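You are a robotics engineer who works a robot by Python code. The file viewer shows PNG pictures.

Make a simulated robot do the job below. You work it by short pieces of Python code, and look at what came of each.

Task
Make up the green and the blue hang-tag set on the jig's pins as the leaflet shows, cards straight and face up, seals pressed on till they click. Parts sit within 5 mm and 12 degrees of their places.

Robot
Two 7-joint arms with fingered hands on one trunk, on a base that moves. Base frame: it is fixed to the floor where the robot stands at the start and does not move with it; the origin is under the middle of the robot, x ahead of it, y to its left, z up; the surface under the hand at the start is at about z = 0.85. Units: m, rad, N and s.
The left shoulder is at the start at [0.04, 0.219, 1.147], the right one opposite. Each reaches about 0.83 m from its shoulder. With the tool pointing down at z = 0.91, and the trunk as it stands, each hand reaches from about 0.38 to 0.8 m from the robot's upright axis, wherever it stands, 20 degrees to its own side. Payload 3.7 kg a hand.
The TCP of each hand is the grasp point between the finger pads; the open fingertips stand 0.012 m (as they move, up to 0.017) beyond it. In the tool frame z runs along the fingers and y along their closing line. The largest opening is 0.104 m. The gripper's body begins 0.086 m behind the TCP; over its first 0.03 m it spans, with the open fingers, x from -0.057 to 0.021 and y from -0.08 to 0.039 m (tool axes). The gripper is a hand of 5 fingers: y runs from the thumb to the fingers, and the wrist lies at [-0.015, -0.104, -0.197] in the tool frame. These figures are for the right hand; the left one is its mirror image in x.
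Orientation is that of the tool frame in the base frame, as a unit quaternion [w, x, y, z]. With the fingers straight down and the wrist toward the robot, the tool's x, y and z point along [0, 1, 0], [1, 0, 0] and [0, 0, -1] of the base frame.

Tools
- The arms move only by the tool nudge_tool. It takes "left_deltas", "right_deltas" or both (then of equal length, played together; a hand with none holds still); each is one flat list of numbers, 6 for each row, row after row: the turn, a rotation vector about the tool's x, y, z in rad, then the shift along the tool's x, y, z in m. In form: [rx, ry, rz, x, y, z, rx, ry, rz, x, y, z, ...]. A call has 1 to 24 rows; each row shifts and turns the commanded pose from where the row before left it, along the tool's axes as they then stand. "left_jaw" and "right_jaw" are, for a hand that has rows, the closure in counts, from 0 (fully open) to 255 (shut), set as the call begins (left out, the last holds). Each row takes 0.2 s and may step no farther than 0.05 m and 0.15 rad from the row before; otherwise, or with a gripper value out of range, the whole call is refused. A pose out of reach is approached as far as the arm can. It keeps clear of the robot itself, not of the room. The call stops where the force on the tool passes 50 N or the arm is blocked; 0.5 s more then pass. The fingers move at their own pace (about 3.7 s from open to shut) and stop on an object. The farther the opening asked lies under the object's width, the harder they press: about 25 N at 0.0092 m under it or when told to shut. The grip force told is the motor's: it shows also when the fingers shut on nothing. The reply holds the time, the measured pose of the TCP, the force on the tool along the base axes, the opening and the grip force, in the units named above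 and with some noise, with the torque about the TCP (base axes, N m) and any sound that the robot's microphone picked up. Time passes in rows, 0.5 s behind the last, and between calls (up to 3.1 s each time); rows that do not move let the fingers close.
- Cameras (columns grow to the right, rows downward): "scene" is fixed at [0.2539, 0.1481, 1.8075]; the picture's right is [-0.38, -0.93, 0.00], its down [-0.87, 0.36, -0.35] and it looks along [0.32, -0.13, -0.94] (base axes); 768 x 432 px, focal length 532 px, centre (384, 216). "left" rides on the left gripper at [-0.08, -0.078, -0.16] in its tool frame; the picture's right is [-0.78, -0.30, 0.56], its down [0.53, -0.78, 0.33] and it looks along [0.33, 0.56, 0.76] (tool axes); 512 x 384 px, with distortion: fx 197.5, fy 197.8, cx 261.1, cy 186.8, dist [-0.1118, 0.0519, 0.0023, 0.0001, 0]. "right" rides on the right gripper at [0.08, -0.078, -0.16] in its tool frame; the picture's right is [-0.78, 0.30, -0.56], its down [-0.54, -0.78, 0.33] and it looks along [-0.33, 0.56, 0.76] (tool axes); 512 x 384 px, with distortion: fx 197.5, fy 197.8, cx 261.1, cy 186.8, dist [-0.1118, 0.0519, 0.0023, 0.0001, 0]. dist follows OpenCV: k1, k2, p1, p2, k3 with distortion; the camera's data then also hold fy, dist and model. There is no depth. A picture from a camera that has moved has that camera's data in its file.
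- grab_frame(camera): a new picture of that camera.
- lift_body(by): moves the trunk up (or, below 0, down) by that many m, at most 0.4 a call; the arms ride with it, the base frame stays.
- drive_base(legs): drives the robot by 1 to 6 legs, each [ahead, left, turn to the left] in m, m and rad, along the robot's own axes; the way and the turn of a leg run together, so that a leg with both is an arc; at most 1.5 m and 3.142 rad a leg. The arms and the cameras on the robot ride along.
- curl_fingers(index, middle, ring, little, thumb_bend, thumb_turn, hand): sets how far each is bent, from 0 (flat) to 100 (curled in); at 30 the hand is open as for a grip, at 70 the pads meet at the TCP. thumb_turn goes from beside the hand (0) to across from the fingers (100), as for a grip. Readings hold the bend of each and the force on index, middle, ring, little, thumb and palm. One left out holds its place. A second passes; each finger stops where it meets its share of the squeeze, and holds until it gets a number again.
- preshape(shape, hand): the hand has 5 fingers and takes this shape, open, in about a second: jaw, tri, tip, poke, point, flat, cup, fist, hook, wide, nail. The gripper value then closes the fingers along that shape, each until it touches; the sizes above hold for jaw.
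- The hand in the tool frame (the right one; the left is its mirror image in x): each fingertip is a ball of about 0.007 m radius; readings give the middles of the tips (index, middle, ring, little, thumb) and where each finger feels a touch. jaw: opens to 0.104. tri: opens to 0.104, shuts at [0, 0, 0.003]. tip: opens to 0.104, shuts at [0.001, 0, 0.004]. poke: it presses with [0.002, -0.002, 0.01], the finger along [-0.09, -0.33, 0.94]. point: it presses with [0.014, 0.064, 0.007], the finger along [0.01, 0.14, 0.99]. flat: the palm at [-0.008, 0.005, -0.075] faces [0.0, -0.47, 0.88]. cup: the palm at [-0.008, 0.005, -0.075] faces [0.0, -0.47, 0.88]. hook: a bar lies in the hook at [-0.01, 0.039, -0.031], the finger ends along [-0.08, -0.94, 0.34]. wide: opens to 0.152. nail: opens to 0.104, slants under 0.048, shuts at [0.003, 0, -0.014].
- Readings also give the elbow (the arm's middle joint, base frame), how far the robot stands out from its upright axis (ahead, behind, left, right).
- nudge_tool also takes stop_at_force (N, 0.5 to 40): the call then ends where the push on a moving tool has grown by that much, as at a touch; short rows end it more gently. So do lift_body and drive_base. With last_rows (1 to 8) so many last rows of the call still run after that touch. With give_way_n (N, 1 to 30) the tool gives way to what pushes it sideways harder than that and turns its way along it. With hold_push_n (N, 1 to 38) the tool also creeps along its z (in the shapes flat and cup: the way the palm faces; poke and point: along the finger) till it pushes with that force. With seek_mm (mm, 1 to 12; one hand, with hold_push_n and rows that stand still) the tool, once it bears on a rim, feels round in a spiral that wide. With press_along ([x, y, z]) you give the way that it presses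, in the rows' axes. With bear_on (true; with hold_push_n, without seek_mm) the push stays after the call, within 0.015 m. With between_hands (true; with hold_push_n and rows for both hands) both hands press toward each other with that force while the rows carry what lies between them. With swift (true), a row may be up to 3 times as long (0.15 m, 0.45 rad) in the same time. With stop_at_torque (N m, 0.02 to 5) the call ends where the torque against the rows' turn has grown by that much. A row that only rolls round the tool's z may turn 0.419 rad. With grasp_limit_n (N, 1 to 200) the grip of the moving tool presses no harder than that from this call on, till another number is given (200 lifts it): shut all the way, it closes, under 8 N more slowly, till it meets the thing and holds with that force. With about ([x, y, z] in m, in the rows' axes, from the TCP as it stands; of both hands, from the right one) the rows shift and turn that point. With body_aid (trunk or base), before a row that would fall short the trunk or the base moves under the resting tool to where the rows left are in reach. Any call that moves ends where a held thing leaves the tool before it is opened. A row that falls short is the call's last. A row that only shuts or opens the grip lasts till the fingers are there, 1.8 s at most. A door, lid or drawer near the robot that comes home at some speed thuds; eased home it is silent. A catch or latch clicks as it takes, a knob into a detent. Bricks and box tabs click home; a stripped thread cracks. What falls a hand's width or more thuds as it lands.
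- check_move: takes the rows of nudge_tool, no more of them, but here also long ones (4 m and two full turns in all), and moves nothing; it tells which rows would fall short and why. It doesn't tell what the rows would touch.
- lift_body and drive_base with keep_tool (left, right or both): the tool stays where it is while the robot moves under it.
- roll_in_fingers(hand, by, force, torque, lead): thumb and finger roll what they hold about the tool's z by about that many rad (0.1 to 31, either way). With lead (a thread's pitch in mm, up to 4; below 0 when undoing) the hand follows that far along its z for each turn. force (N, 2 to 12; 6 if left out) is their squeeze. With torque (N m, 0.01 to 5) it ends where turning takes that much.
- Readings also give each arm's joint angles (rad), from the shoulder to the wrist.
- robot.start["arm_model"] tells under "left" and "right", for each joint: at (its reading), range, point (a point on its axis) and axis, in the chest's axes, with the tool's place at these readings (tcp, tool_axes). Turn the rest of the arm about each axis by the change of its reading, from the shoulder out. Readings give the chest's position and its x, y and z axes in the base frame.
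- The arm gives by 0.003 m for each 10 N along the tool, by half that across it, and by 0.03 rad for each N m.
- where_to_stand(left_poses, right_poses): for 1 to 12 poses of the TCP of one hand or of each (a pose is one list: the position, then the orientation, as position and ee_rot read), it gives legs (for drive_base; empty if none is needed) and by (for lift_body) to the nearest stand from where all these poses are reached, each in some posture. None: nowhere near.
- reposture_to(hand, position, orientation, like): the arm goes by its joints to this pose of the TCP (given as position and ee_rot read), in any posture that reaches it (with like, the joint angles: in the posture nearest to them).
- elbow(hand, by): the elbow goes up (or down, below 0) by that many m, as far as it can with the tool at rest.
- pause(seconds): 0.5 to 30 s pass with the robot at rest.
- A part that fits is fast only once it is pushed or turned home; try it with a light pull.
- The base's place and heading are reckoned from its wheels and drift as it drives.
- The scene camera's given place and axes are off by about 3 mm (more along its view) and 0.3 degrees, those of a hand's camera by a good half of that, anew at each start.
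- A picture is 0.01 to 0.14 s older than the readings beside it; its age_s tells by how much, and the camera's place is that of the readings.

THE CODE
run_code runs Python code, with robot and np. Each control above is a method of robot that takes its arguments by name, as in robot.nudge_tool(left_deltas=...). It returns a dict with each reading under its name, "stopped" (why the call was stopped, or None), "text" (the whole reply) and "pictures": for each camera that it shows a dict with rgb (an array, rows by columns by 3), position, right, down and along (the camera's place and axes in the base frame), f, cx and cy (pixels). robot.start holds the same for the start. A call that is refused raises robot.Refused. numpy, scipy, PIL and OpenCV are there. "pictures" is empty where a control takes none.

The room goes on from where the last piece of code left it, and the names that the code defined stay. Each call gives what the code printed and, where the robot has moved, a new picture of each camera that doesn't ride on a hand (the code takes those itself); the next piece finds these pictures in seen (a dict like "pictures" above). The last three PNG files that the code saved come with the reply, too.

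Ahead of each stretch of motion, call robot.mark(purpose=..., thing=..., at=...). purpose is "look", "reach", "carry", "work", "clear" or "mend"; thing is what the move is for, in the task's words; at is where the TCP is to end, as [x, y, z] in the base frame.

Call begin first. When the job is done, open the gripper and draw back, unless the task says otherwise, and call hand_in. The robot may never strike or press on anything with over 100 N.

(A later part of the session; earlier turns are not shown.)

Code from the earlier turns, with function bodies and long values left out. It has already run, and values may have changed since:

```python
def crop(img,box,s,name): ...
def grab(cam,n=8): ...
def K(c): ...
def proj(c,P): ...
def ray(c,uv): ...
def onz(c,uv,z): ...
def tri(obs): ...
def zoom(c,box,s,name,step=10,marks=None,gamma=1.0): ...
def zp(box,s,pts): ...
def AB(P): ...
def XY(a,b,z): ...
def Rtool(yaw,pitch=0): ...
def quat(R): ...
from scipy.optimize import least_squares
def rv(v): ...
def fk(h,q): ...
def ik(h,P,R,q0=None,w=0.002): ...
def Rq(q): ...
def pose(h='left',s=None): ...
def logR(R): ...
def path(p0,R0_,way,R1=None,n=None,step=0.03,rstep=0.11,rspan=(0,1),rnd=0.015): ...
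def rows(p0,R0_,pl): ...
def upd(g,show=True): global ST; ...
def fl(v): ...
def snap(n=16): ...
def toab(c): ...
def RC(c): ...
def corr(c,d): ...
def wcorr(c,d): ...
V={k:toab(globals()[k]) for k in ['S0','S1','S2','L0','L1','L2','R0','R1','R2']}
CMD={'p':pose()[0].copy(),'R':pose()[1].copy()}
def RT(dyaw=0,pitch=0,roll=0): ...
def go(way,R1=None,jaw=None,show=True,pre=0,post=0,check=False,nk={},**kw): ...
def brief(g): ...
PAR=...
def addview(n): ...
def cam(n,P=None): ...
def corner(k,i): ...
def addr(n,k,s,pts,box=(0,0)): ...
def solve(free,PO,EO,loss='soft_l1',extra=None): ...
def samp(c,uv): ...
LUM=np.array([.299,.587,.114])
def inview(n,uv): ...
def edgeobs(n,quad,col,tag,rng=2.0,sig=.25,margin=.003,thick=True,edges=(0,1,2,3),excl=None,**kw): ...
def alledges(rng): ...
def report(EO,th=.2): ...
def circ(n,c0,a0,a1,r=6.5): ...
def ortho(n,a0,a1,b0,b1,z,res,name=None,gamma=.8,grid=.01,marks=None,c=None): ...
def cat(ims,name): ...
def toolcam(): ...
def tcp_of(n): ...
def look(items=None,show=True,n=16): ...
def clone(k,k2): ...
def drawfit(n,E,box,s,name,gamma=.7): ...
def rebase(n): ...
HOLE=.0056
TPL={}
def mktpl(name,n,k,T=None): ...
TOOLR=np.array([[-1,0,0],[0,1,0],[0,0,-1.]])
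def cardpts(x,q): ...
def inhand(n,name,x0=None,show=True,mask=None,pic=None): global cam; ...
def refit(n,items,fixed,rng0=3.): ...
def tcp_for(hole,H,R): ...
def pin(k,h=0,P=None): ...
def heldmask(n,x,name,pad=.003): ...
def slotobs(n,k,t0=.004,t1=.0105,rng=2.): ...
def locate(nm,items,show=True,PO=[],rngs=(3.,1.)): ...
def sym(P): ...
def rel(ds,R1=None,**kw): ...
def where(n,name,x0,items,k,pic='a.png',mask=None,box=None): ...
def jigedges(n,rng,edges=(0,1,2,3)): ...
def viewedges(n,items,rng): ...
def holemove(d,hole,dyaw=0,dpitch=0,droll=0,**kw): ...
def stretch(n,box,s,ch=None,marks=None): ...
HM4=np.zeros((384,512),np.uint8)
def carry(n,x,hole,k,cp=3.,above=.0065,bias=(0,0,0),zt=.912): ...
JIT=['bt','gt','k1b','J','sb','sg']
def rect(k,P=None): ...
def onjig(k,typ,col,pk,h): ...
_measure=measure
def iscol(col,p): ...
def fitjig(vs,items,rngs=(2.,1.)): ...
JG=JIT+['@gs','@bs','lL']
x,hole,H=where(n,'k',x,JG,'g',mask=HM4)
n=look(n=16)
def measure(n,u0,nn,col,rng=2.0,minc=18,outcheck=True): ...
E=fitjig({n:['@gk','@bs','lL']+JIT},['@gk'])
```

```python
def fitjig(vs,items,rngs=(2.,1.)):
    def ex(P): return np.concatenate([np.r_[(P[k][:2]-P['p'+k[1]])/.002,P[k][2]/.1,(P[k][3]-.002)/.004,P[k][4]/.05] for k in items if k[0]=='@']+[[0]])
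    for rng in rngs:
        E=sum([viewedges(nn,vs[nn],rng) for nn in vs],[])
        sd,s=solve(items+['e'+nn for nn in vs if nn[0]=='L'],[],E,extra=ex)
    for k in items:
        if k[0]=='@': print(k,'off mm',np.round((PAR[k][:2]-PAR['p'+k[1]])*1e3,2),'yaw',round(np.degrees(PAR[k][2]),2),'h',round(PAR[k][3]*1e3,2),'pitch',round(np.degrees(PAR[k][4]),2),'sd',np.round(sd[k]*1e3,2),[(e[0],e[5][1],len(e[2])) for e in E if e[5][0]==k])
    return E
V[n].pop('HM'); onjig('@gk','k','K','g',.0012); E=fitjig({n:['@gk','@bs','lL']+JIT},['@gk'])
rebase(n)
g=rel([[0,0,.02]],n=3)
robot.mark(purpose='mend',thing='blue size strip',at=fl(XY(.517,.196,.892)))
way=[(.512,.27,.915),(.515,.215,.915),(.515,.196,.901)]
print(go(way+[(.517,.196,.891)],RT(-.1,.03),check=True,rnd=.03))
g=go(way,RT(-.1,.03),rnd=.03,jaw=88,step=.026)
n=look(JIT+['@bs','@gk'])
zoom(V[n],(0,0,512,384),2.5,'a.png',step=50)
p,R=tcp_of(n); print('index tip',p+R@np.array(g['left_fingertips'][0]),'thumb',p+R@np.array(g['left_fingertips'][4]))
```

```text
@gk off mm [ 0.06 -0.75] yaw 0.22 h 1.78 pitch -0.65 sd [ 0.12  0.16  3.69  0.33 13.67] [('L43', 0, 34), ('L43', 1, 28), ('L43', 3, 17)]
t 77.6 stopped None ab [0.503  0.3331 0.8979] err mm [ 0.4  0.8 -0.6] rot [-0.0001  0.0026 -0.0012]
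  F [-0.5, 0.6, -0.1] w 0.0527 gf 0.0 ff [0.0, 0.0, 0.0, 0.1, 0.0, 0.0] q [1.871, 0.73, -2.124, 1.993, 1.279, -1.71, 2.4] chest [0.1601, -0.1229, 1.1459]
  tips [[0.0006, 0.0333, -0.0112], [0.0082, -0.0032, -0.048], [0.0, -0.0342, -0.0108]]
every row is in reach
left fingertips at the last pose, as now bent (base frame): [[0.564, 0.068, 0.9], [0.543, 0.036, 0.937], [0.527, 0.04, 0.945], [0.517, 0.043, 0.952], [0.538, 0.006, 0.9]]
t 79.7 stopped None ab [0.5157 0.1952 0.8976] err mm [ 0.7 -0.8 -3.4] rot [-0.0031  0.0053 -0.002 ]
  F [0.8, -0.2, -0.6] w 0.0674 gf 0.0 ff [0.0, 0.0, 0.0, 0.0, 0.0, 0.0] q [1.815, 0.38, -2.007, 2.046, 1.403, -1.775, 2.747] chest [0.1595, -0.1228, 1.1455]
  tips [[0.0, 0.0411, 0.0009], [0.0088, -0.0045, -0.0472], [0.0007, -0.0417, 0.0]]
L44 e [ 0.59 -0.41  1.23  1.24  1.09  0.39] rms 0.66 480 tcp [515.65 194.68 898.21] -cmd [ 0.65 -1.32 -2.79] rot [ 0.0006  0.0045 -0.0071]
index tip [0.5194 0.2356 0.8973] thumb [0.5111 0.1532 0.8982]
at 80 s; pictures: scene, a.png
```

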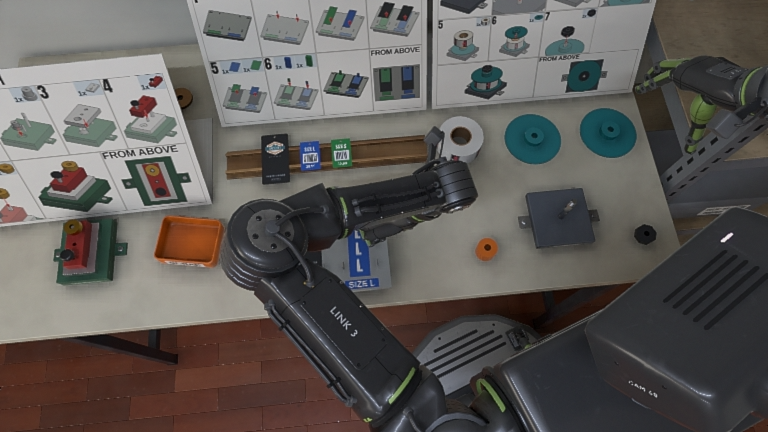

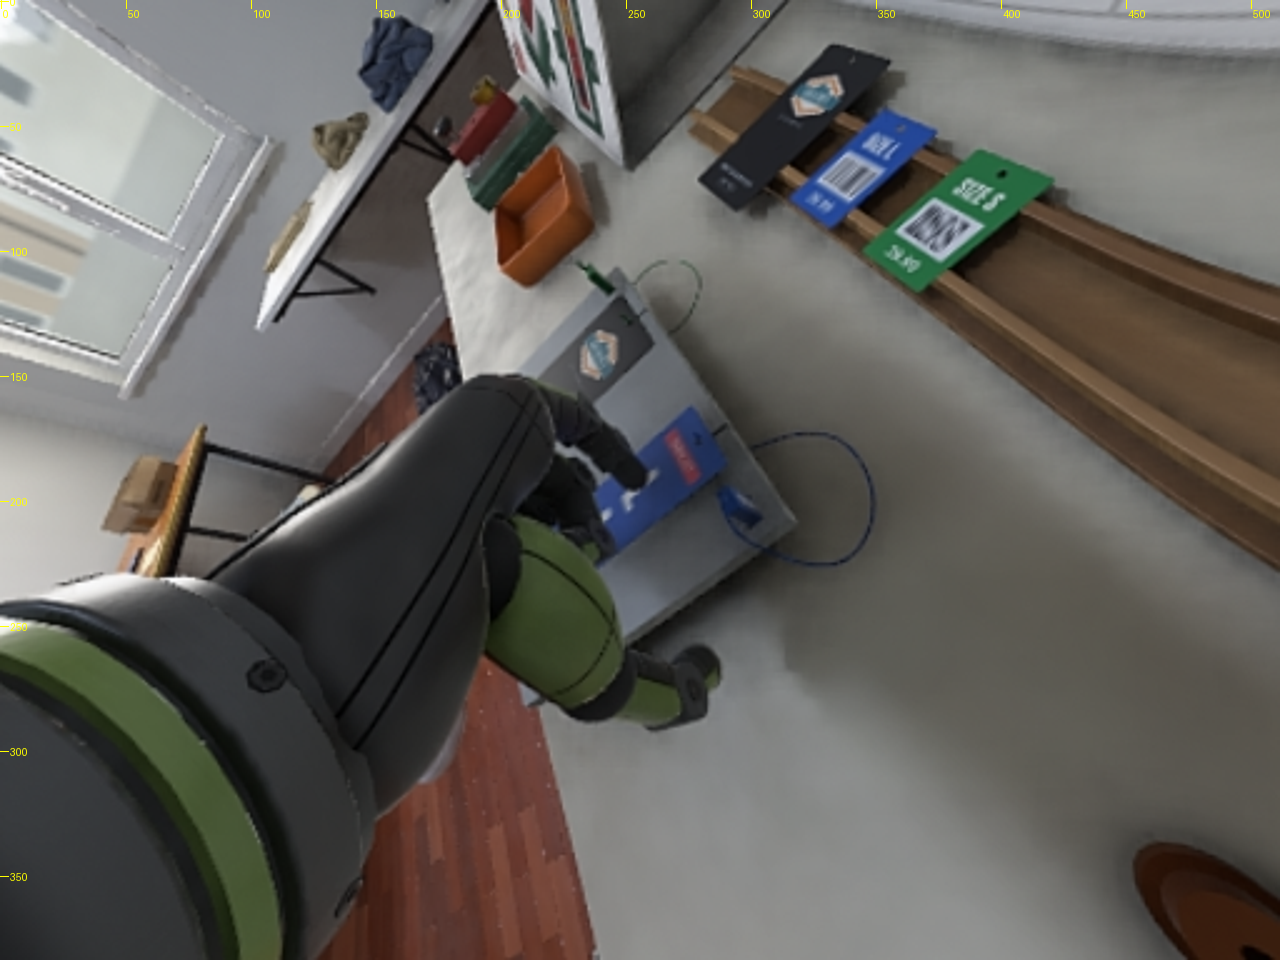

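```python
fitjig({n:['@bs']+JIT,'L43':['@bs','lL']+JIT},['@bs'])
g=rel([[0,.001,-.0072]],n=5,nk=dict(stop_at_force=1.5))
n=look(JIT+['@gk'])
fitjig({n:['@bs']+JIT},['@bs'])
cat([stretch(k,(255,150,305,200),11,None,marks=proj(cam(k),[pin('b'),pin('b',1)])) for k in ('L44',n)],'a.png')
```

```text
@bs off mm [-0.98 -0.43] yaw -1.13 h 3.89 pitch -1.51 sd [0.08 0.05 0.7  0.16 1.35] [('L44', 0, 3), ('L44', 3, 7), ('L43', 0, 9), ('L43', 1, 80), ('L43', 2, 30), ('L43', 3, 61)]
t 81.3 stopped stopped in row 5 (left hand): the force on the tool changed by as much as was asked; the commanded pose now lies on the row's line, as far along as the tool got ab [0.5144 0.1969 0.8919] err mm [-0.6 -0.1 -1.9] rot [-0.0054  0.0038 -0.002 ]
  F [-0.5, 0.0, 1.4] w 0.0674 gf 0.1 ff [1.0, 0.0, 0.1, 0.0, 0.0, 0.0] q [1.805, 0.382, -2.018, 2.046, 1.389, -1.768, 2.749] chest [0.1593, -0.123, 1.1455]
  tips [[0.0, 0.0411, 0.0009], [0.0088, -0.0045, -0.0472], [0.0007, -0.0417, 0.0]]
  >> left_touch: [[-0.003, 0.0444, 0.0085], -, -, -, -]
  >> stopped in row 5 (left hand): the force on the tool changed by as much as was asked; the commanded pose now lies on the row's line, as far along as the tool got
L45 e [ 0.15 -0.32 -0.82  0.65  1.26  1.16] rms 0.65 470 tcp [515.55 196.3  892.9 ] -cmd [ 1.14 -0.61  1.  ] rot [ 0.004   0.0004 -0.0043]
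@bs off mm [-0.87  0.98] yaw 1.71 h 2.52 pitch -0.03 sd [ 0.57  0.89 44.46  1.12 44.78] [('L45', 0, 4), ('L45', 1, 5), ('L45', 3, 6)]
at 81 s; pictures: scene, a.png
```

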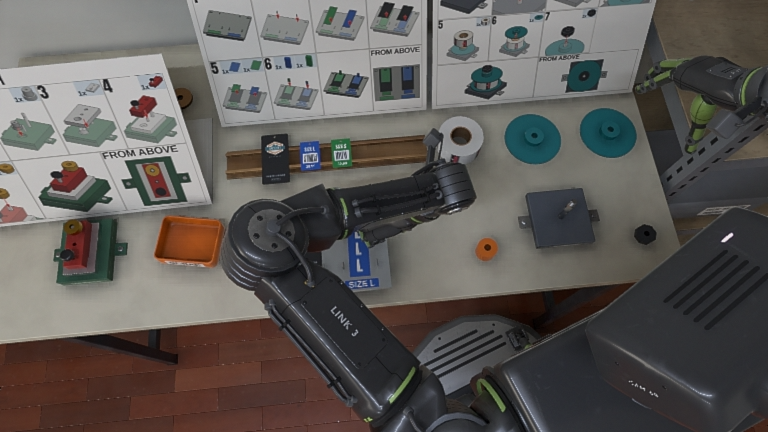

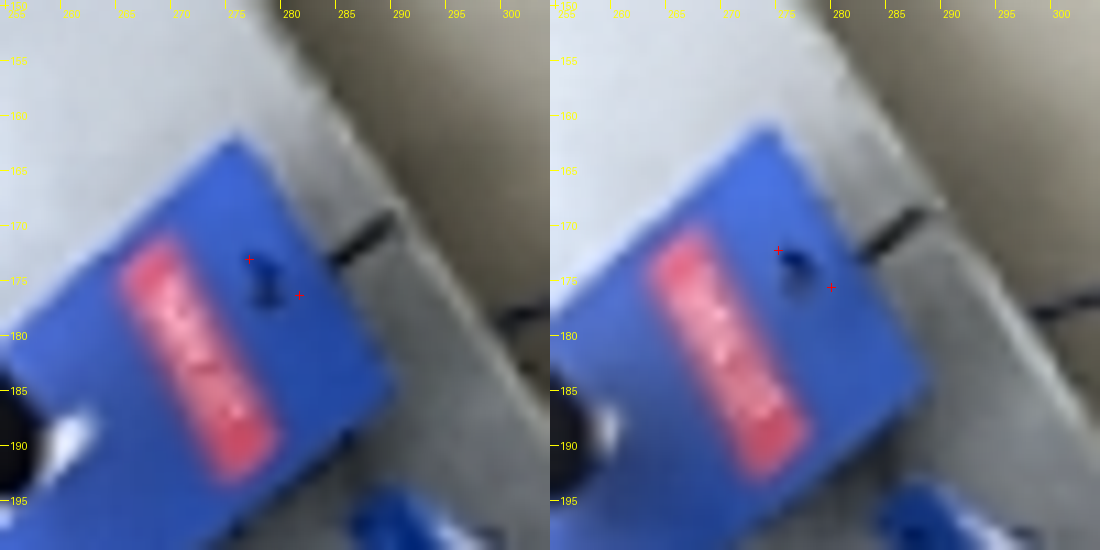

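```python
g=rel([[.002,0,-.0004]],n=3)
n=look(JIT+['@gk'])
onjig('@bs','s','b','b',.002); fitjig({n:['@bs']+JIT},['@bs'])
cat([stretch(k,(255,150,305,200),11,None,marks=proj(cam(k),[pin('b'),pin('b',1)])) for k in ('L45',n)],'a.png')
def lying(n,name,k,h=.002,mask=None):
    """pose of a card on the jig, by print and edges"""
    p,R=tcp_of(n); T=TPL[name]; c=pin(k)+[HOLE-T['L']/2,0,h]; Rr=TOOLR.T@R.T
    x0=np.r_[Rr@(c-p),logR(Rr)]
    return x0
```

```text
t 82.2 stopped None ab [0.5146 0.1976 0.8927] err mm [-1.8  0.7  1.2] rot [0. 0. 0.]
  F [-0.4, -0.8, 2.2] w 0.0674 gf 0.1 ff [1.8, 0.0, 0.0, 0.0, 0.1, 0.0] q [1.803, 0.38, -2.018, 2.04, 1.388, -1.768, 2.745] chest [0.159, -0.123, 1.1455]
  tips [[0.0, 0.0411, 0.0009], [0.0088, -0.0045, -0.0472], [0.0007, -0.0417, 0.0]]
  >> left_touch: [[-0.0029, 0.0445, 0.0096], -, -, -, -]
L46 e [ 0.88 -0.82 -0.23 -0.46  0.84  1.28] rms 0.57 460 tcp [516.44 196.73 892.79] -cmd [ 0.03 -0.17  1.29] rot [ 0.0032  0.0009 -0.0049]
@bs off mm [-1.06  1.05] yaw -0.65 h 2.24 pitch -0.63 sd [ 0.58  0.85 43.65  1.08 44.43] [('L46', 0, 4), ('L46', 1, 5), ('L46', 3, 7)]
at 82 s; pictures: scene, a.png
```

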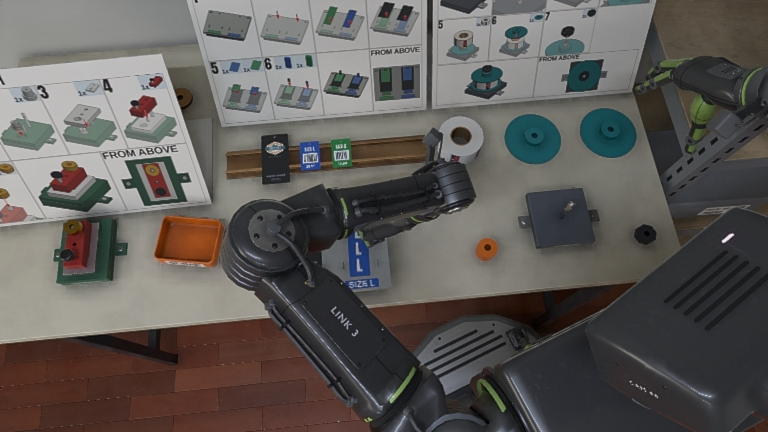

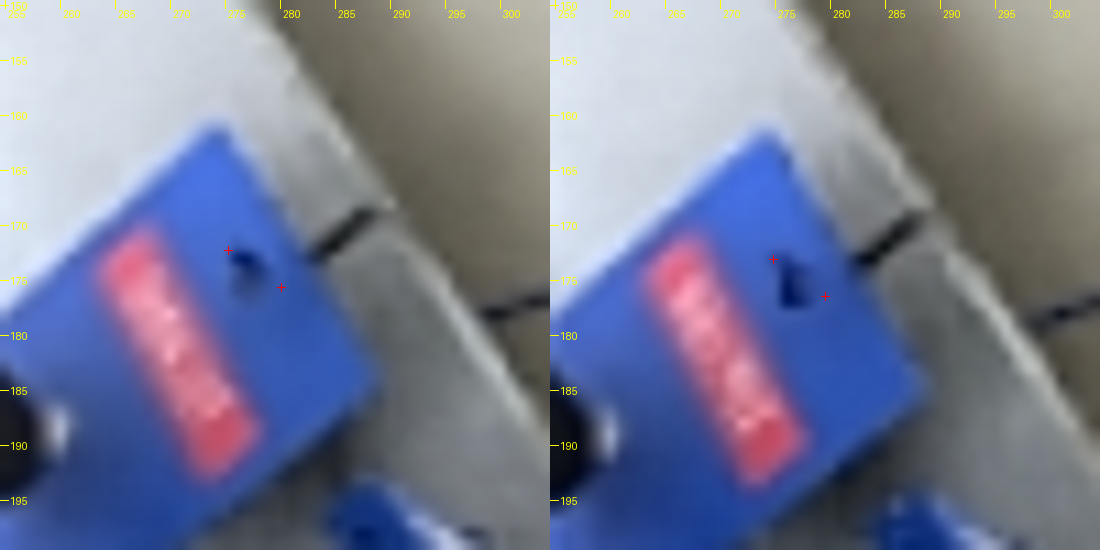

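```python
def shift(n0,n1,a0,a1,b0,b1,z,ch=0):
    A,B=np.meshgrid(np.arange(a0,a1,.0005),np.arange(b0,b1,.0005),indexing='ij'); X=np.c_[A.ravel(),B.ravel(),np.full(A.size,z)]
    y=samp(V[n0],proj(cam(n0),X))@LUM; a=(X[:,0]-X[:,0].mean())*50; b=(X[:,1]-X[:,1].mean())*50; Bm=np.c_[np.ones(len(y)),a,b,a*b,a*a,b*b,y]
    def f(d):
        v=samp(V[n1],proj(cam(n1),X+[d[0]*1e-3,d[1]*1e-3,0]))@LUM; return v-Bm@np.linalg.lstsq(Bm,v,rcond=None)[0]
    return np.round(least_squares(f,[0.01,0.01],diff_step=None).x,2)
g=rel([[.0025,-.0003,0]],n=3)
n=look(JIT+['@gk'])
for k in ('L45','L46',n): print(k,shift('L44',k,.533,.558,.216,.258,.883),shift('L44',k,.558,.568,.225,.25,.8796))
cat([stretch(k,(245,150,305,205),9,None,marks=proj(cam(k),[pin('b'),pin('b',1)])) for k in ('L46',n)],'a.png')
```

```text
t 83.3 stopped None ab [0.5181 0.1972 0.8932] err mm [-0.8  0.6  1.7] rot [0.0024 0.0016 0.    ]
  F [0.6, -1.0, 0.2] w 0.0674 gf 0.1 ff [0.1, 0.1, 0.1, 0.1, 0.0, 0.0] q [1.803, 0.379, -2.014, 2.03, 1.388, -1.766, 2.737] chest [0.1594, -0.1229, 1.1455]
  tips [[0.0, 0.0411, 0.0009], [0.0088, -0.0045, -0.0472], [0.0007, -0.0417, 0.0]]
L47 e [0.32 0.16 1.31 1.66 2.6  1.62] rms 0.59 460 tcp [519.36 196.44 893.09] -cmd [ 0.45 -0.16  1.59] rot [ 0.0059  0.0015 -0.0043]
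L45 [ 0.05 -0.11] [0.05 0.01]
L46 [ 0.21 -0.05] [-0.04  0.16]
L47 [ 2.09 -1.38] [-0.02  0.04]
at 83 s; pictures: scene, a.png
```

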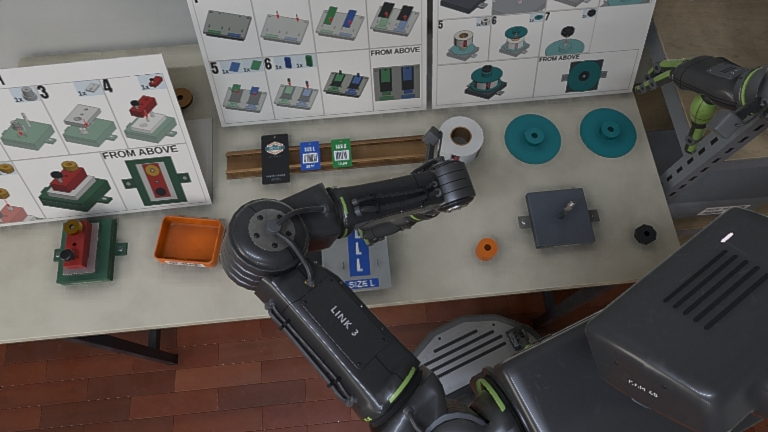

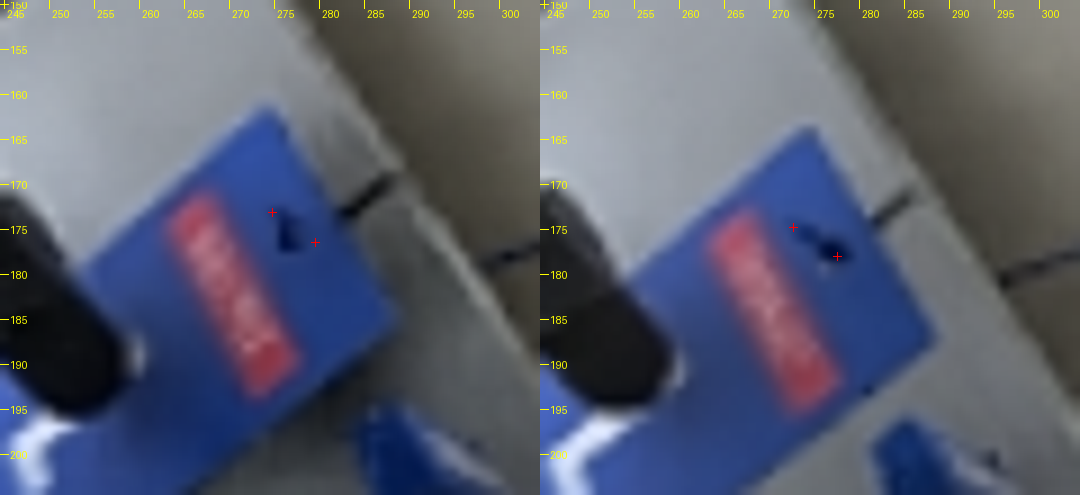

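```python
onjig('@bs','s','b','b',.0007); PAR['@bs'][2]=-.02
rebase(n)
k='k1b'; ga=(.6865,PAR[k][1]+.0005,.855); Rg=RT(PAR[k][2])
robot.mark(purpose='reach',thing='brand card for the blue set',at=fl(XY(*ga)))
p=AB(CMD['p'])[0]
way=[(p[0],p[1],.925),(.67,ga[1]-.018,.912),(ga[0],ga[1],.870)]
print(go(way+[ga],Rg,check=True,rnd=.03,step=.028))
g=go(way,Rg,rnd=.03,step=.026,jaw=125,nk=dict(grasp_limit_n=200))
n=look(['bt','k1b','J','@gk'])
zoom(V[n],(0,0,512,384),2.5,'a.png',step=50)
S=toab(grab('scene',8)); V['S9']=S; zoom(S,(262,190,402,305),8,'c.png')
xx,hh=inhand(n,'k',x0=[.002,0,-.003,0,0,0],mask=HM4,pic='b.png')
```

```text
every row is in reach
left fingertips at the last pose, as now bent (base frame): [[0.782, 0.208, 0.853], [0.76, 0.168, 0.901], [0.744, 0.17, 0.909], [0.733, 0.172, 0.916], [0.756, 0.129, 0.854]]
t 86.5 stopped None ab [0.6881 0.3848 0.8687] err mm [ 1.6 -2.4 -1.3] rot [0.0051 0.0073 0.0093]
  F [0.5, -0.2, 0.2] w 0.0534 gf 0.1 ff [0.0, 0.0, 0.1, 0.0, 0.1, 0.1] q [1.658, 0.377, -2.054, 1.091, 1.25, -1.456, 2.009] chest [0.1602, -0.123, 1.1459]
  tips [[-0.0006, 0.0329, -0.0097], [0.0088, -0.0045, -0.0472], [-0.0002, -0.0338, -0.0107]]
L48 e [-0.36  0.34  0.42 -0.89 -2.86  2.95] rms 0.55 226 tcp [687.29 385.54 869.19] -cmd [ 0.79 -1.63 -0.81] rot [0.0036 0.0011 0.0084]
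k in hand mm [ 1.19  1.43 -4.76] roll,pitch(far down+),yaw deg [0.7 0.3 0.3] sd [0.07 0.11 0.18] [0.2 0.2 0.1] hole tool [-49.42   1.71   5.  ] px [308.3359 196.5362] photo rms 5.0 [33, 22, 31]
at 87 s; pictures: scene, a.png, c.png, b.png
```

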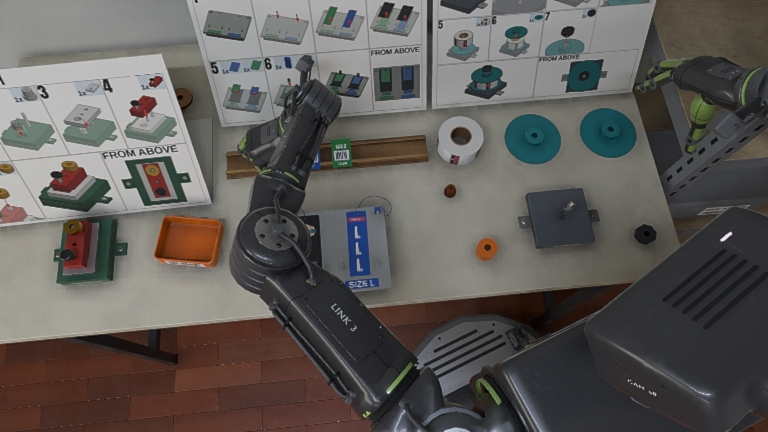

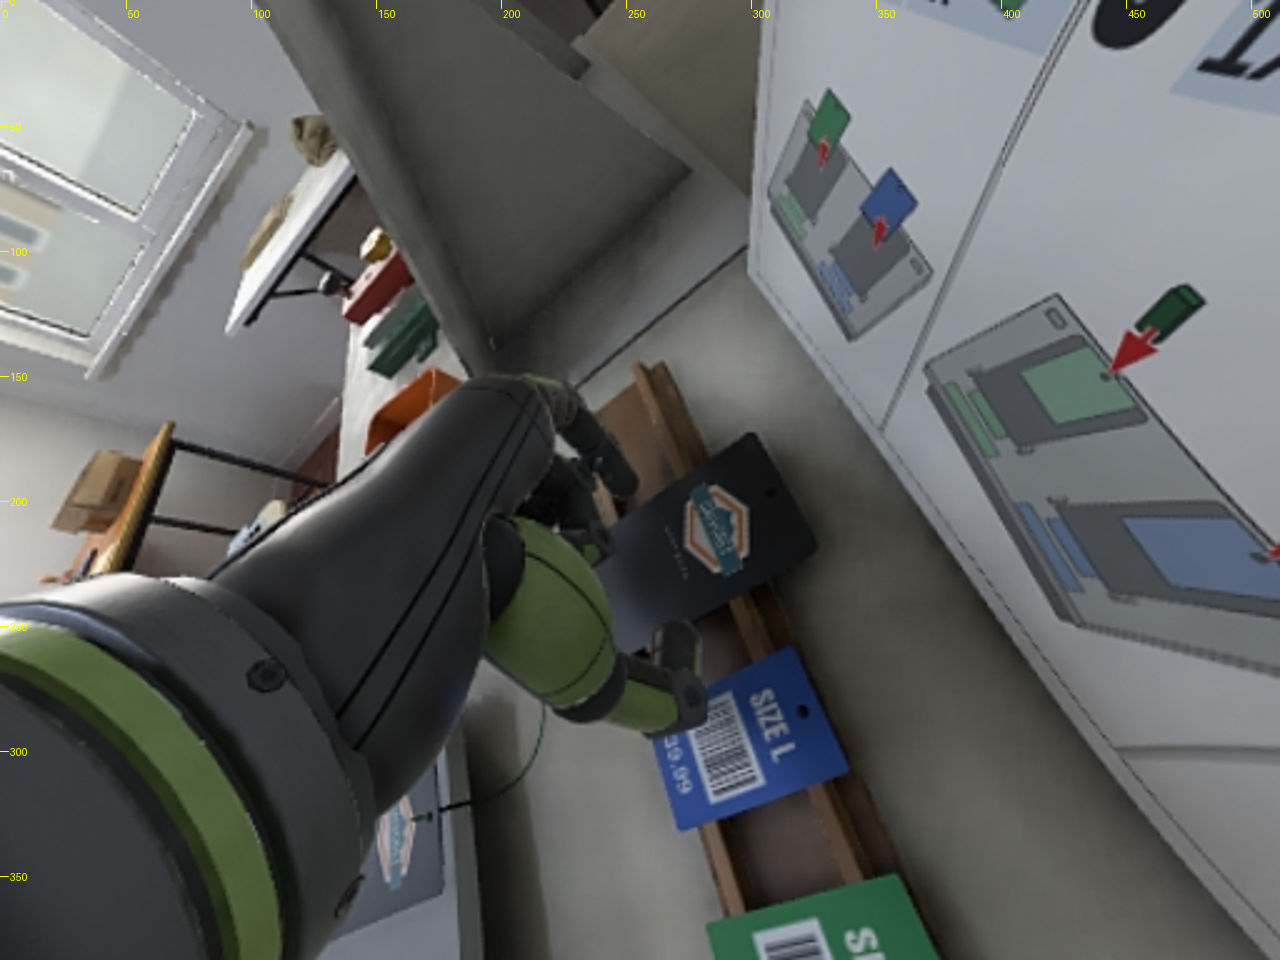

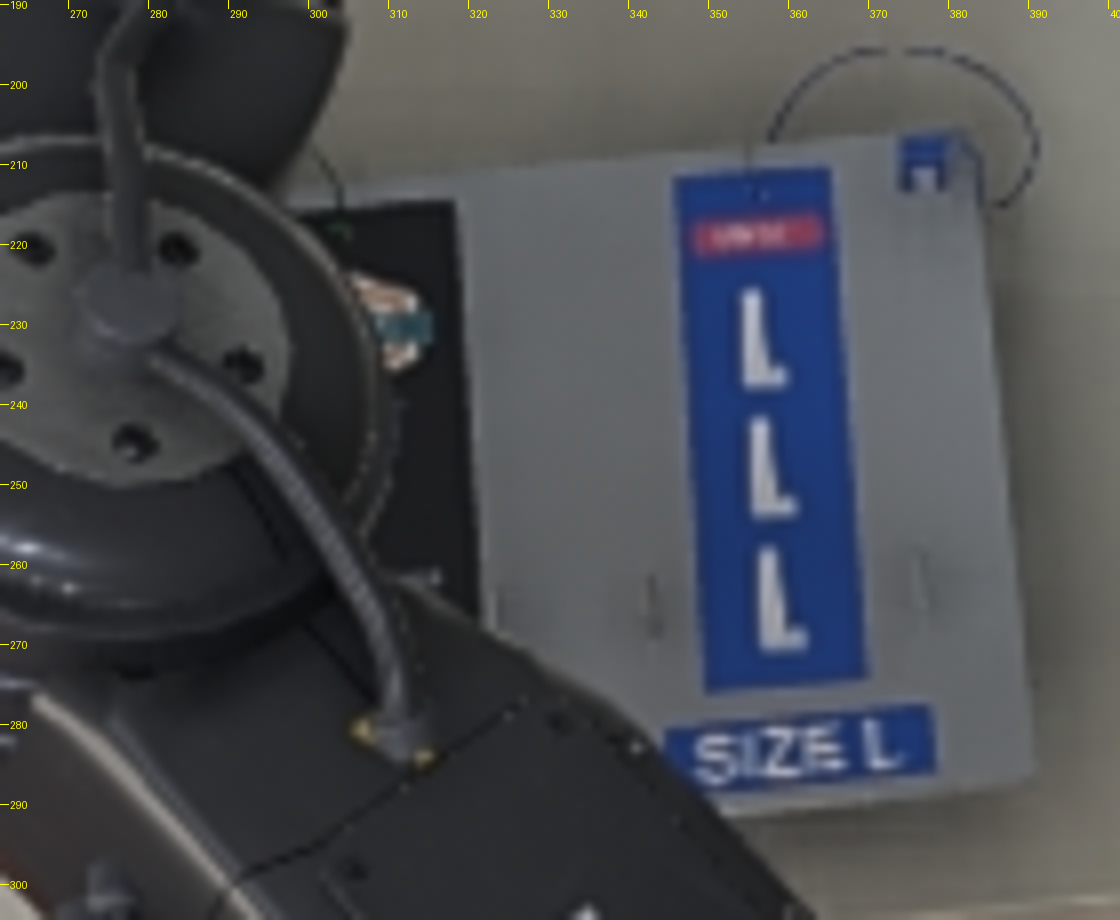

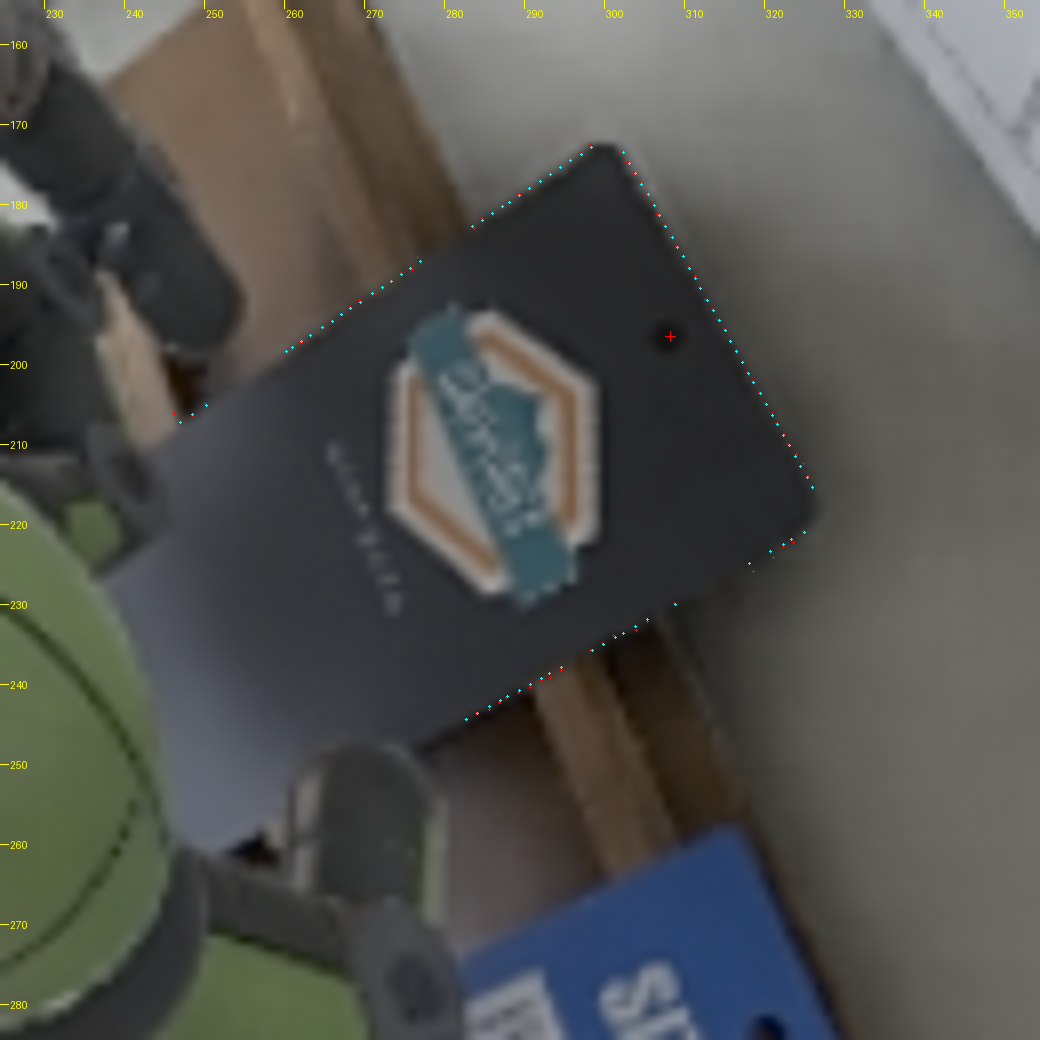

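```python
g=rel([[-.001,.0010,-.004],[0,0,-.0098]],n=4,nk=dict(stop_at_force=4))
n=look(['gt','k1b','J','@gk'])
xx,hh=inhand(n,'k',x0=[.002,0,.009,0,0,0],mask=HM4,pic='b.png')
zoom(V['L48'],(150,305,195,350),20,'a.png',step=5,marks=proj(cam('L48'),[pin('g'),pin('g',1)]))
```

```text
t 87.8 stopped None ab [0.6855 0.3876 0.8558] err mm [ 0.  -0.6 -0.4] rot [0.0029 0.0056 0.0093]
  F [0.0, -0.2, 0.1] w 0.0534 gf 0.0 ff [0.4, 0.0, 0.0, 0.0, 0.2, 0.1] q [1.634, 0.374, -2.056, 1.079, 1.236, -1.438, 2.018] chest [0.1601, -0.123, 1.1459]
  tips [[-0.0006, 0.0329, -0.0097], [0.0088, -0.0045, -0.0472], [-0.0002, -0.0338, -0.0107]]
  >> left_touch: [[0.0004, 0.0273, -0.0088], -, -, -, -]
L49 e [-1.05  0.37 -1.39 -0.49 -2.59  2.65] rms 0.68 167 tcp [687.18 386.21 856.87] -cmd [ 1.68 -1.96  0.67] rot [ 0.0029 -0.003   0.0076]
k in hand mm [1.6  0.09 8.02] roll,pitch(far down+),yaw deg [-0.  -0.3  0.5] sd [0.07 0.11 0.17] [0.2 0.2 0.1] hole tool [-49.83   0.49  -8.29] px [303.6217 192.8263] photo rms 4.7 [35, 25, 21]
at 88 s; pictures: scene, b.png, a.png
```

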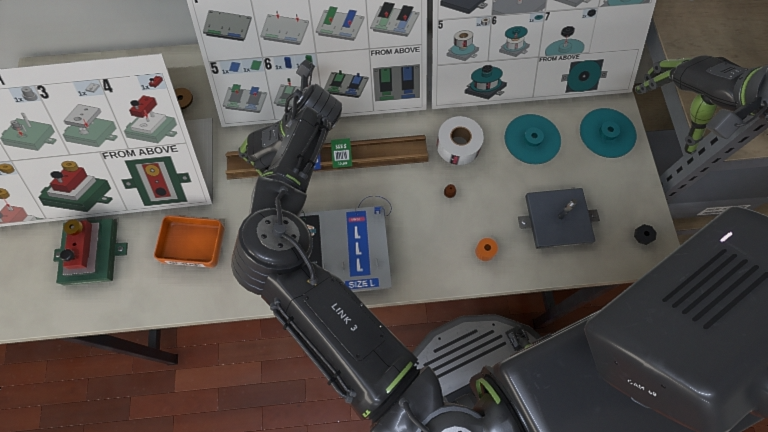

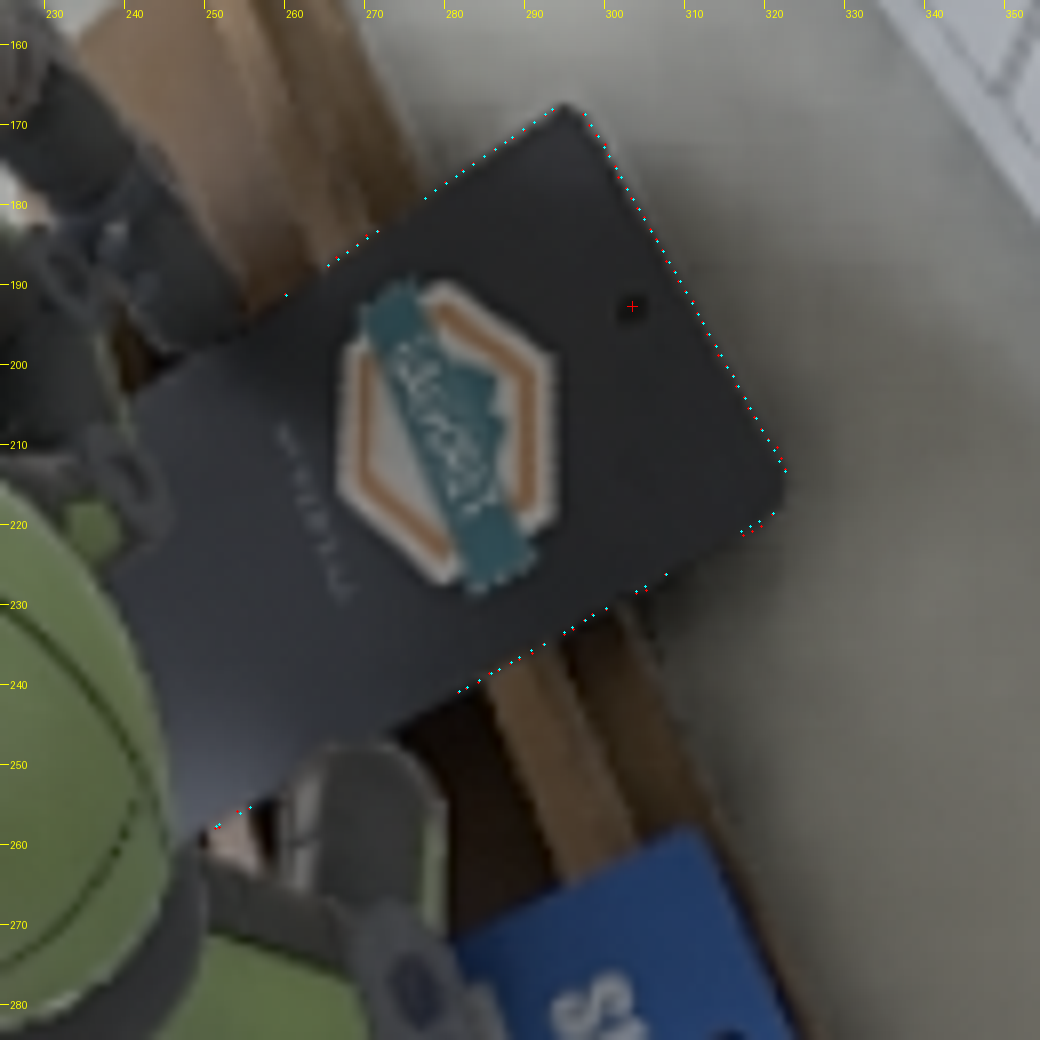

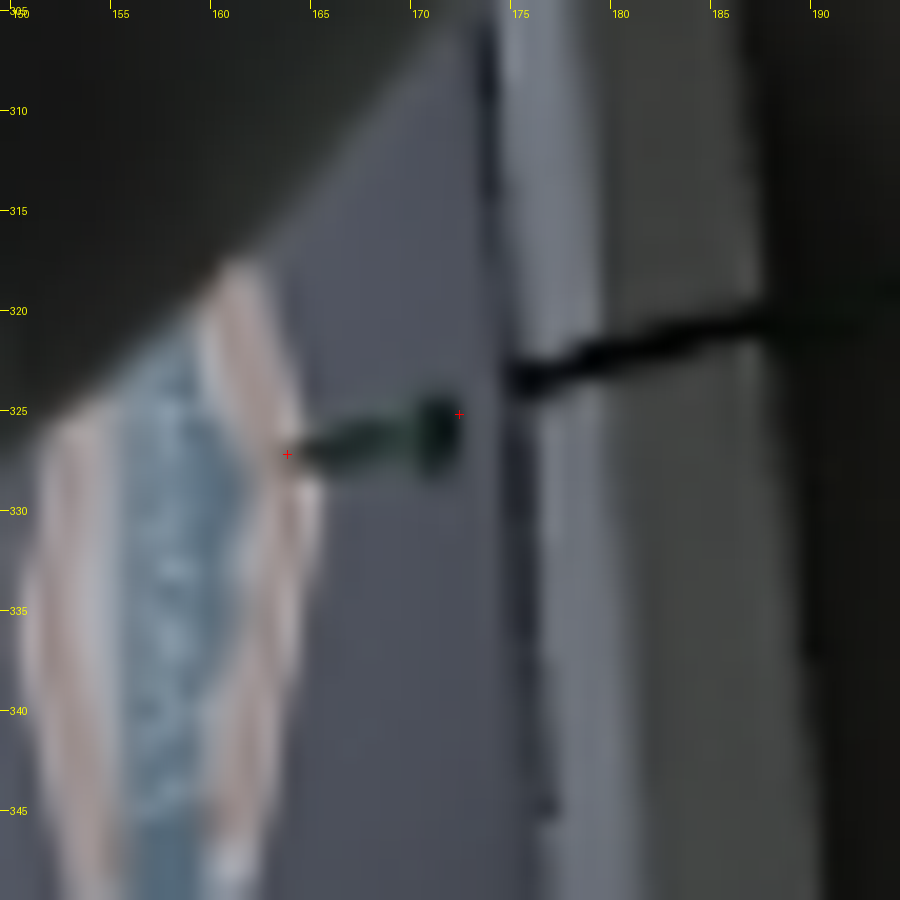

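```python
g=rel([[0,0,-.0011]],n=1)
g=rel([[0,0,-.0004]],n=1,post=3,jaw=255,nk=dict(grasp_limit_n=3))
n=look(['gt','k1b','J','@gk'],n=8)
x,hole=inhand(n,'k',x0=[.002,0,.008,0,0,0],mask=HM4,pic='b.png')
```

```text
t 88.2 stopped None ab [0.6872 0.3879 0.8558] err mm [ 1.7 -0.3  0.7] rot [0.0029 0.0056 0.0093]
  F [-0.5, 0.5, 0.4] w 0.0534 gf 0.1 ff [0.2, 0.0, 0.0, 0.0, 0.4, 0.0] q [1.632, 0.375, -2.056, 1.08, 1.236, -1.436, 2.019] chest [0.1601, -0.1231, 1.1459]
  tips [[-0.0006, 0.0329, -0.0097], [0.0088, -0.0045, -0.0472], [-0.0002, -0.0338, -0.0107]]
  >> left_touch: [-, -, -, -, [-0.0002, -0.0267, -0.0096]]
t 89.4 stopped None ab [0.6868 0.3866 0.8537] err mm [ 1.3 -1.6 -1. ] rot [0.0029 0.0056 0.0093]
  F [0.5, -0.7, 1.3] w 0.052 gf 3.0 ff [2.1, 0.0, 0.1, 0.1, 2.3, 0.0] q [1.63, 0.374, -2.056, 1.079, 1.234, -1.436, 2.019] chest [0.1601, -0.1231, 1.1459]
  tips [[0.0004, 0.0319, -0.0117], [0.0092, -0.0039, -0.0527], [0.0007, -0.0332, -0.012]]
  >> left_mean force: [-0.03, -0.14, 1.04]
  >> left_touch: [[-0.0001, 0.0278, -0.0112], -, -, -, [-0.0005, -0.0269, -0.0101]]
  >> right_mean force: [-0.19, -0.25, 0.2]
L50 e [-2.04  0.6  -0.29 -3.61 -5.18  6.12] rms 0.85 162 tcp [686.84 386.32 855.62] -cmd [ 1.34 -1.85  0.92] rot [-0.0002 -0.0035  0.0074]
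k in hand mm [ 1.99 -0.19  9.55] roll,pitch(far down+),yaw deg [ 0.  -0.3  0. ] sd [0.07 0.11 0.16] [0.2 0.2 0.1] hole tool [-50.22  -0.17  -9.77] px [303.6645 192.6573] photo rms 4.5 [35, 22, 19]
at 89 s; pictures: scene, b.png
```

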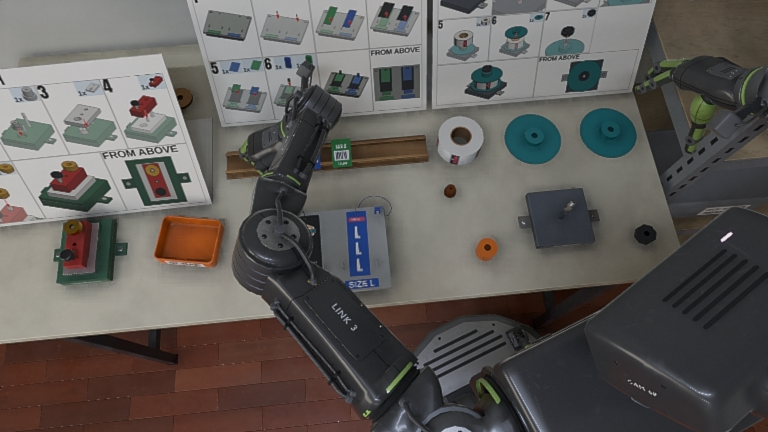

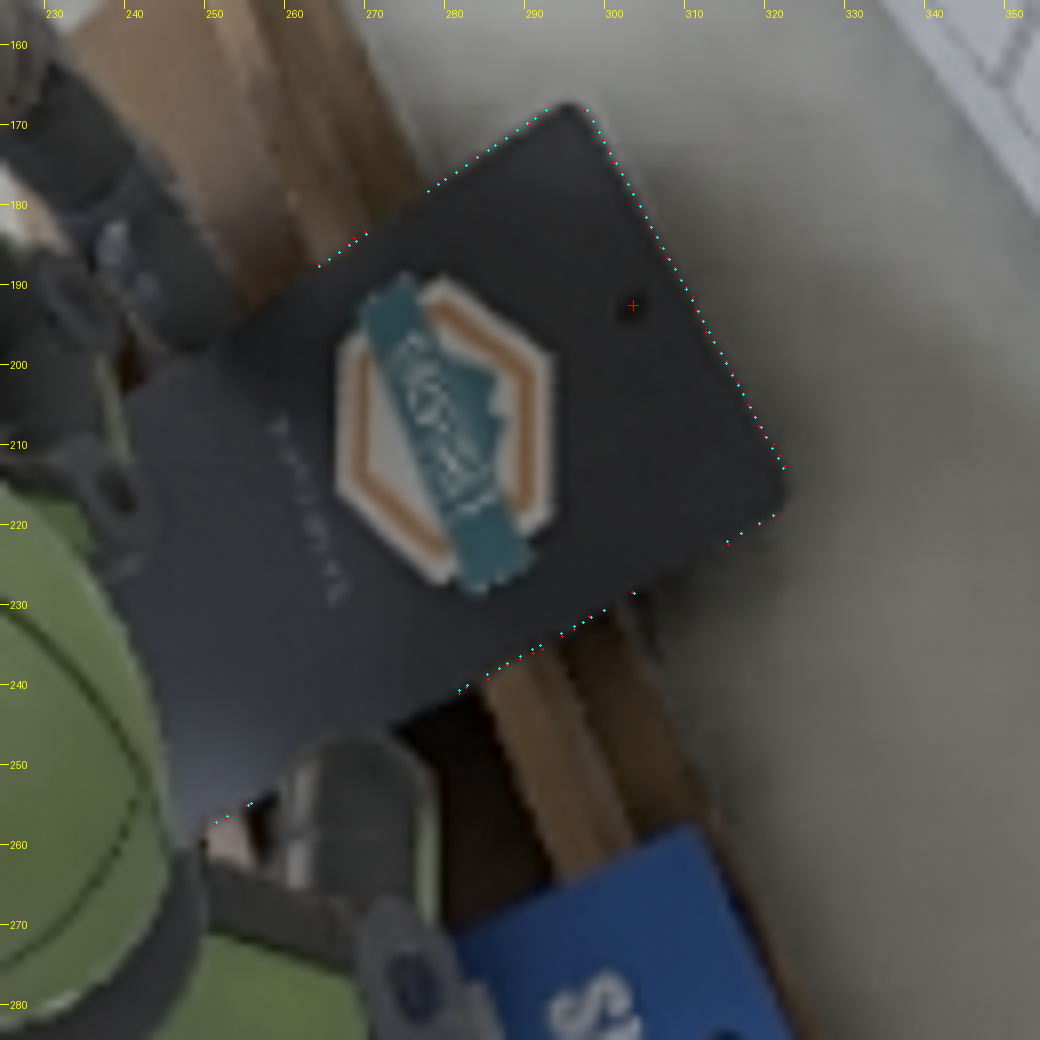

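```python
robot.mark(purpose='carry',thing='brand card for the blue set',at=fl(XY(pin('b')[0]-.05,pin('b')[1],.877)))
g=rel([[0,0,.0018]],n=4)
n=look(None,n=6)
x,hole=inhand(n,'k',x0=[.002,0,.008,0,0,0],mask=HM4,pic='b.png')
```

```text
t 90.3 stopped None ab [0.6866 0.3878 0.8554] err mm [ 1.1 -0.4 -1.1] rot [0.0029 0.0056 0.0093]
  F [-0.2, -0.5, 0.6] w 0.052 gf 2.7 ff [1.5, 0.0, 0.0, 0.0, 1.6, 0.0] q [1.632, 0.374, -2.054, 1.077, 1.236, -1.438, 2.016] chest [0.1601, -0.1231, 1.1459]
  tips [[0.0004, 0.0319, -0.0117], [0.0092, -0.0039, -0.0527], [0.0007, -0.0332, -0.012]]
  >> left_touch: [[0.0002, 0.0266, -0.0093], -, -, -, [-0.0008, -0.0268, -0.0086]]
k in hand mm [ 1.95 -0.25  8.36] roll,pitch(far down+),yaw deg [-0.  -0.5 -0. ] sd [0.07 0.11 0.16] [0.2 0.2 0.1] hole tool [-50.18  -0.26  -8.74] px [304.1411 193.1424] photo rms 4.8 [35, 22, 19]
at 90 s; pictures: scene, b.png
```

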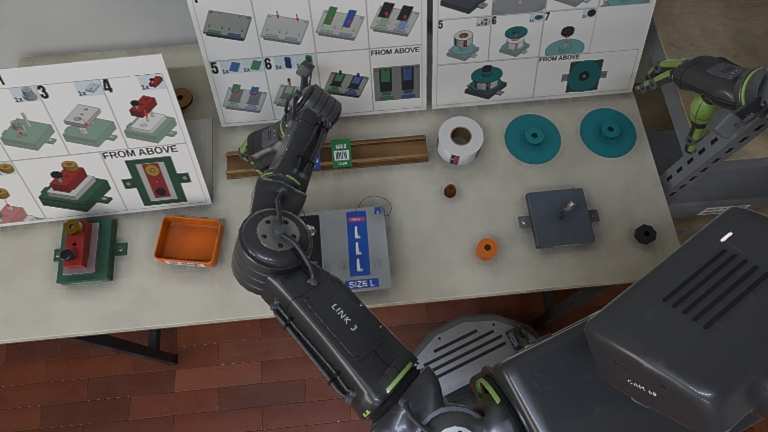

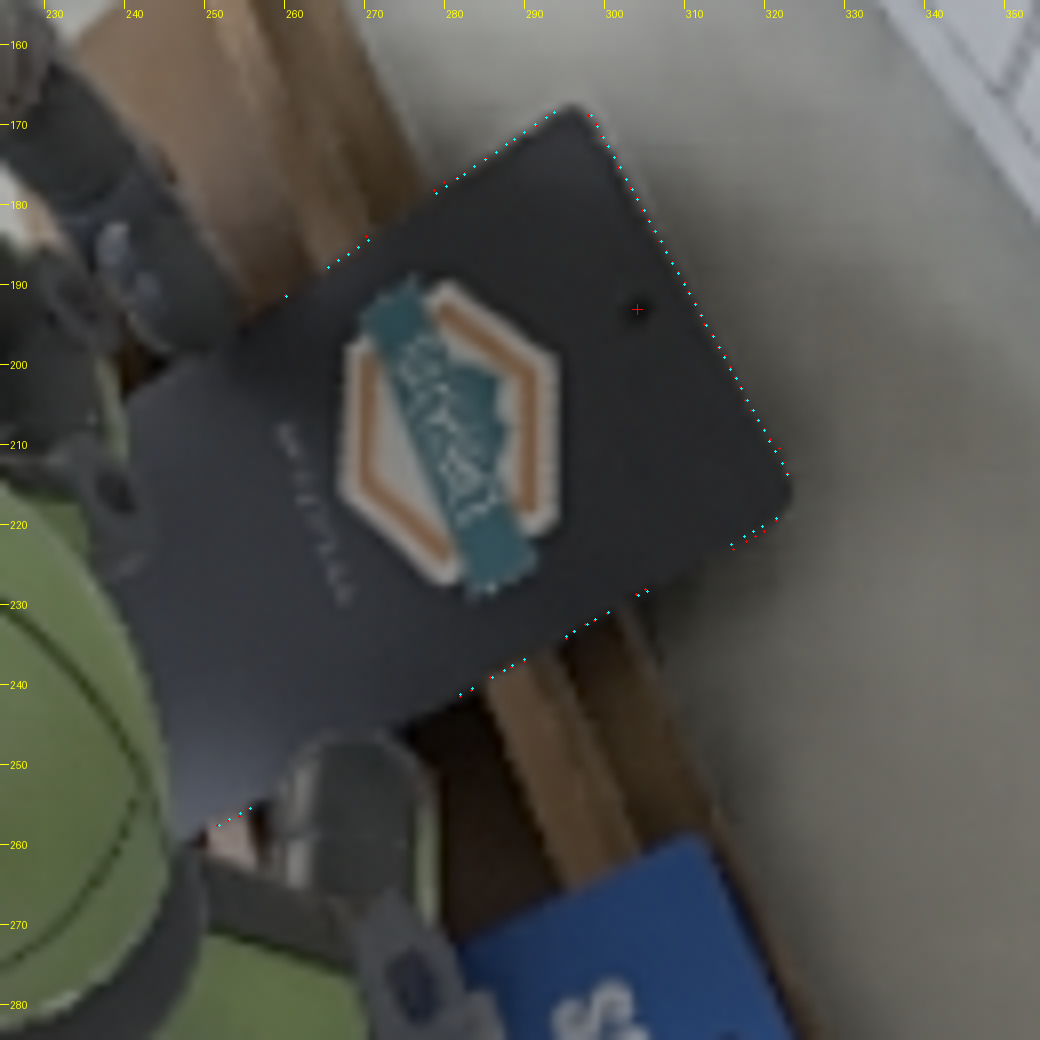

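```python
g=rel([[0,0,-.0003]],n=1,post=1,nk=dict(grasp_limit_n=4.5))
n=look(None,n=6)
x,hole=inhand(n,'k',x0=[.002,0,.008,0,0,0],mask=HM4,pic='b.png')
```

```text
t 90.9 stopped None ab [0.6862 0.3869 0.8564] err mm [ 0.7 -1.2  0.2] rot [0.0029 0.0056 0.0093]
  F [1.0, -0.5, 0.2] w 0.0522 gf 3.8 ff [2.3, 0.0, 0.0, 0.0, 2.2, 0.0] q [1.634, 0.377, -2.054, 1.084, 1.234, -1.44, 2.019] chest [0.1601, -0.1231, 1.1459]
  tips [[0.0004, 0.0319, -0.0117], [0.0097, -0.0024, -0.0542], [0.0007, -0.0332, -0.012]]
  >> left_touch: [[0.0006, 0.027, -0.0092], -, -, -, [0.0004, -0.0267, -0.0096]]
k in hand mm [ 2.31 -0.15  7.85] roll,pitch(far down+),yaw deg [ 0.1 -0.5 -0.3] sd [0.07 0.11 0.16] [0.2 0.2 0.1] hole tool [-50.54  -0.37  -8.27] px [304.7599 193.201 ] photo rms 4.6 [35, 22, 20]
at 91 s; pictures: scene, b.png
```

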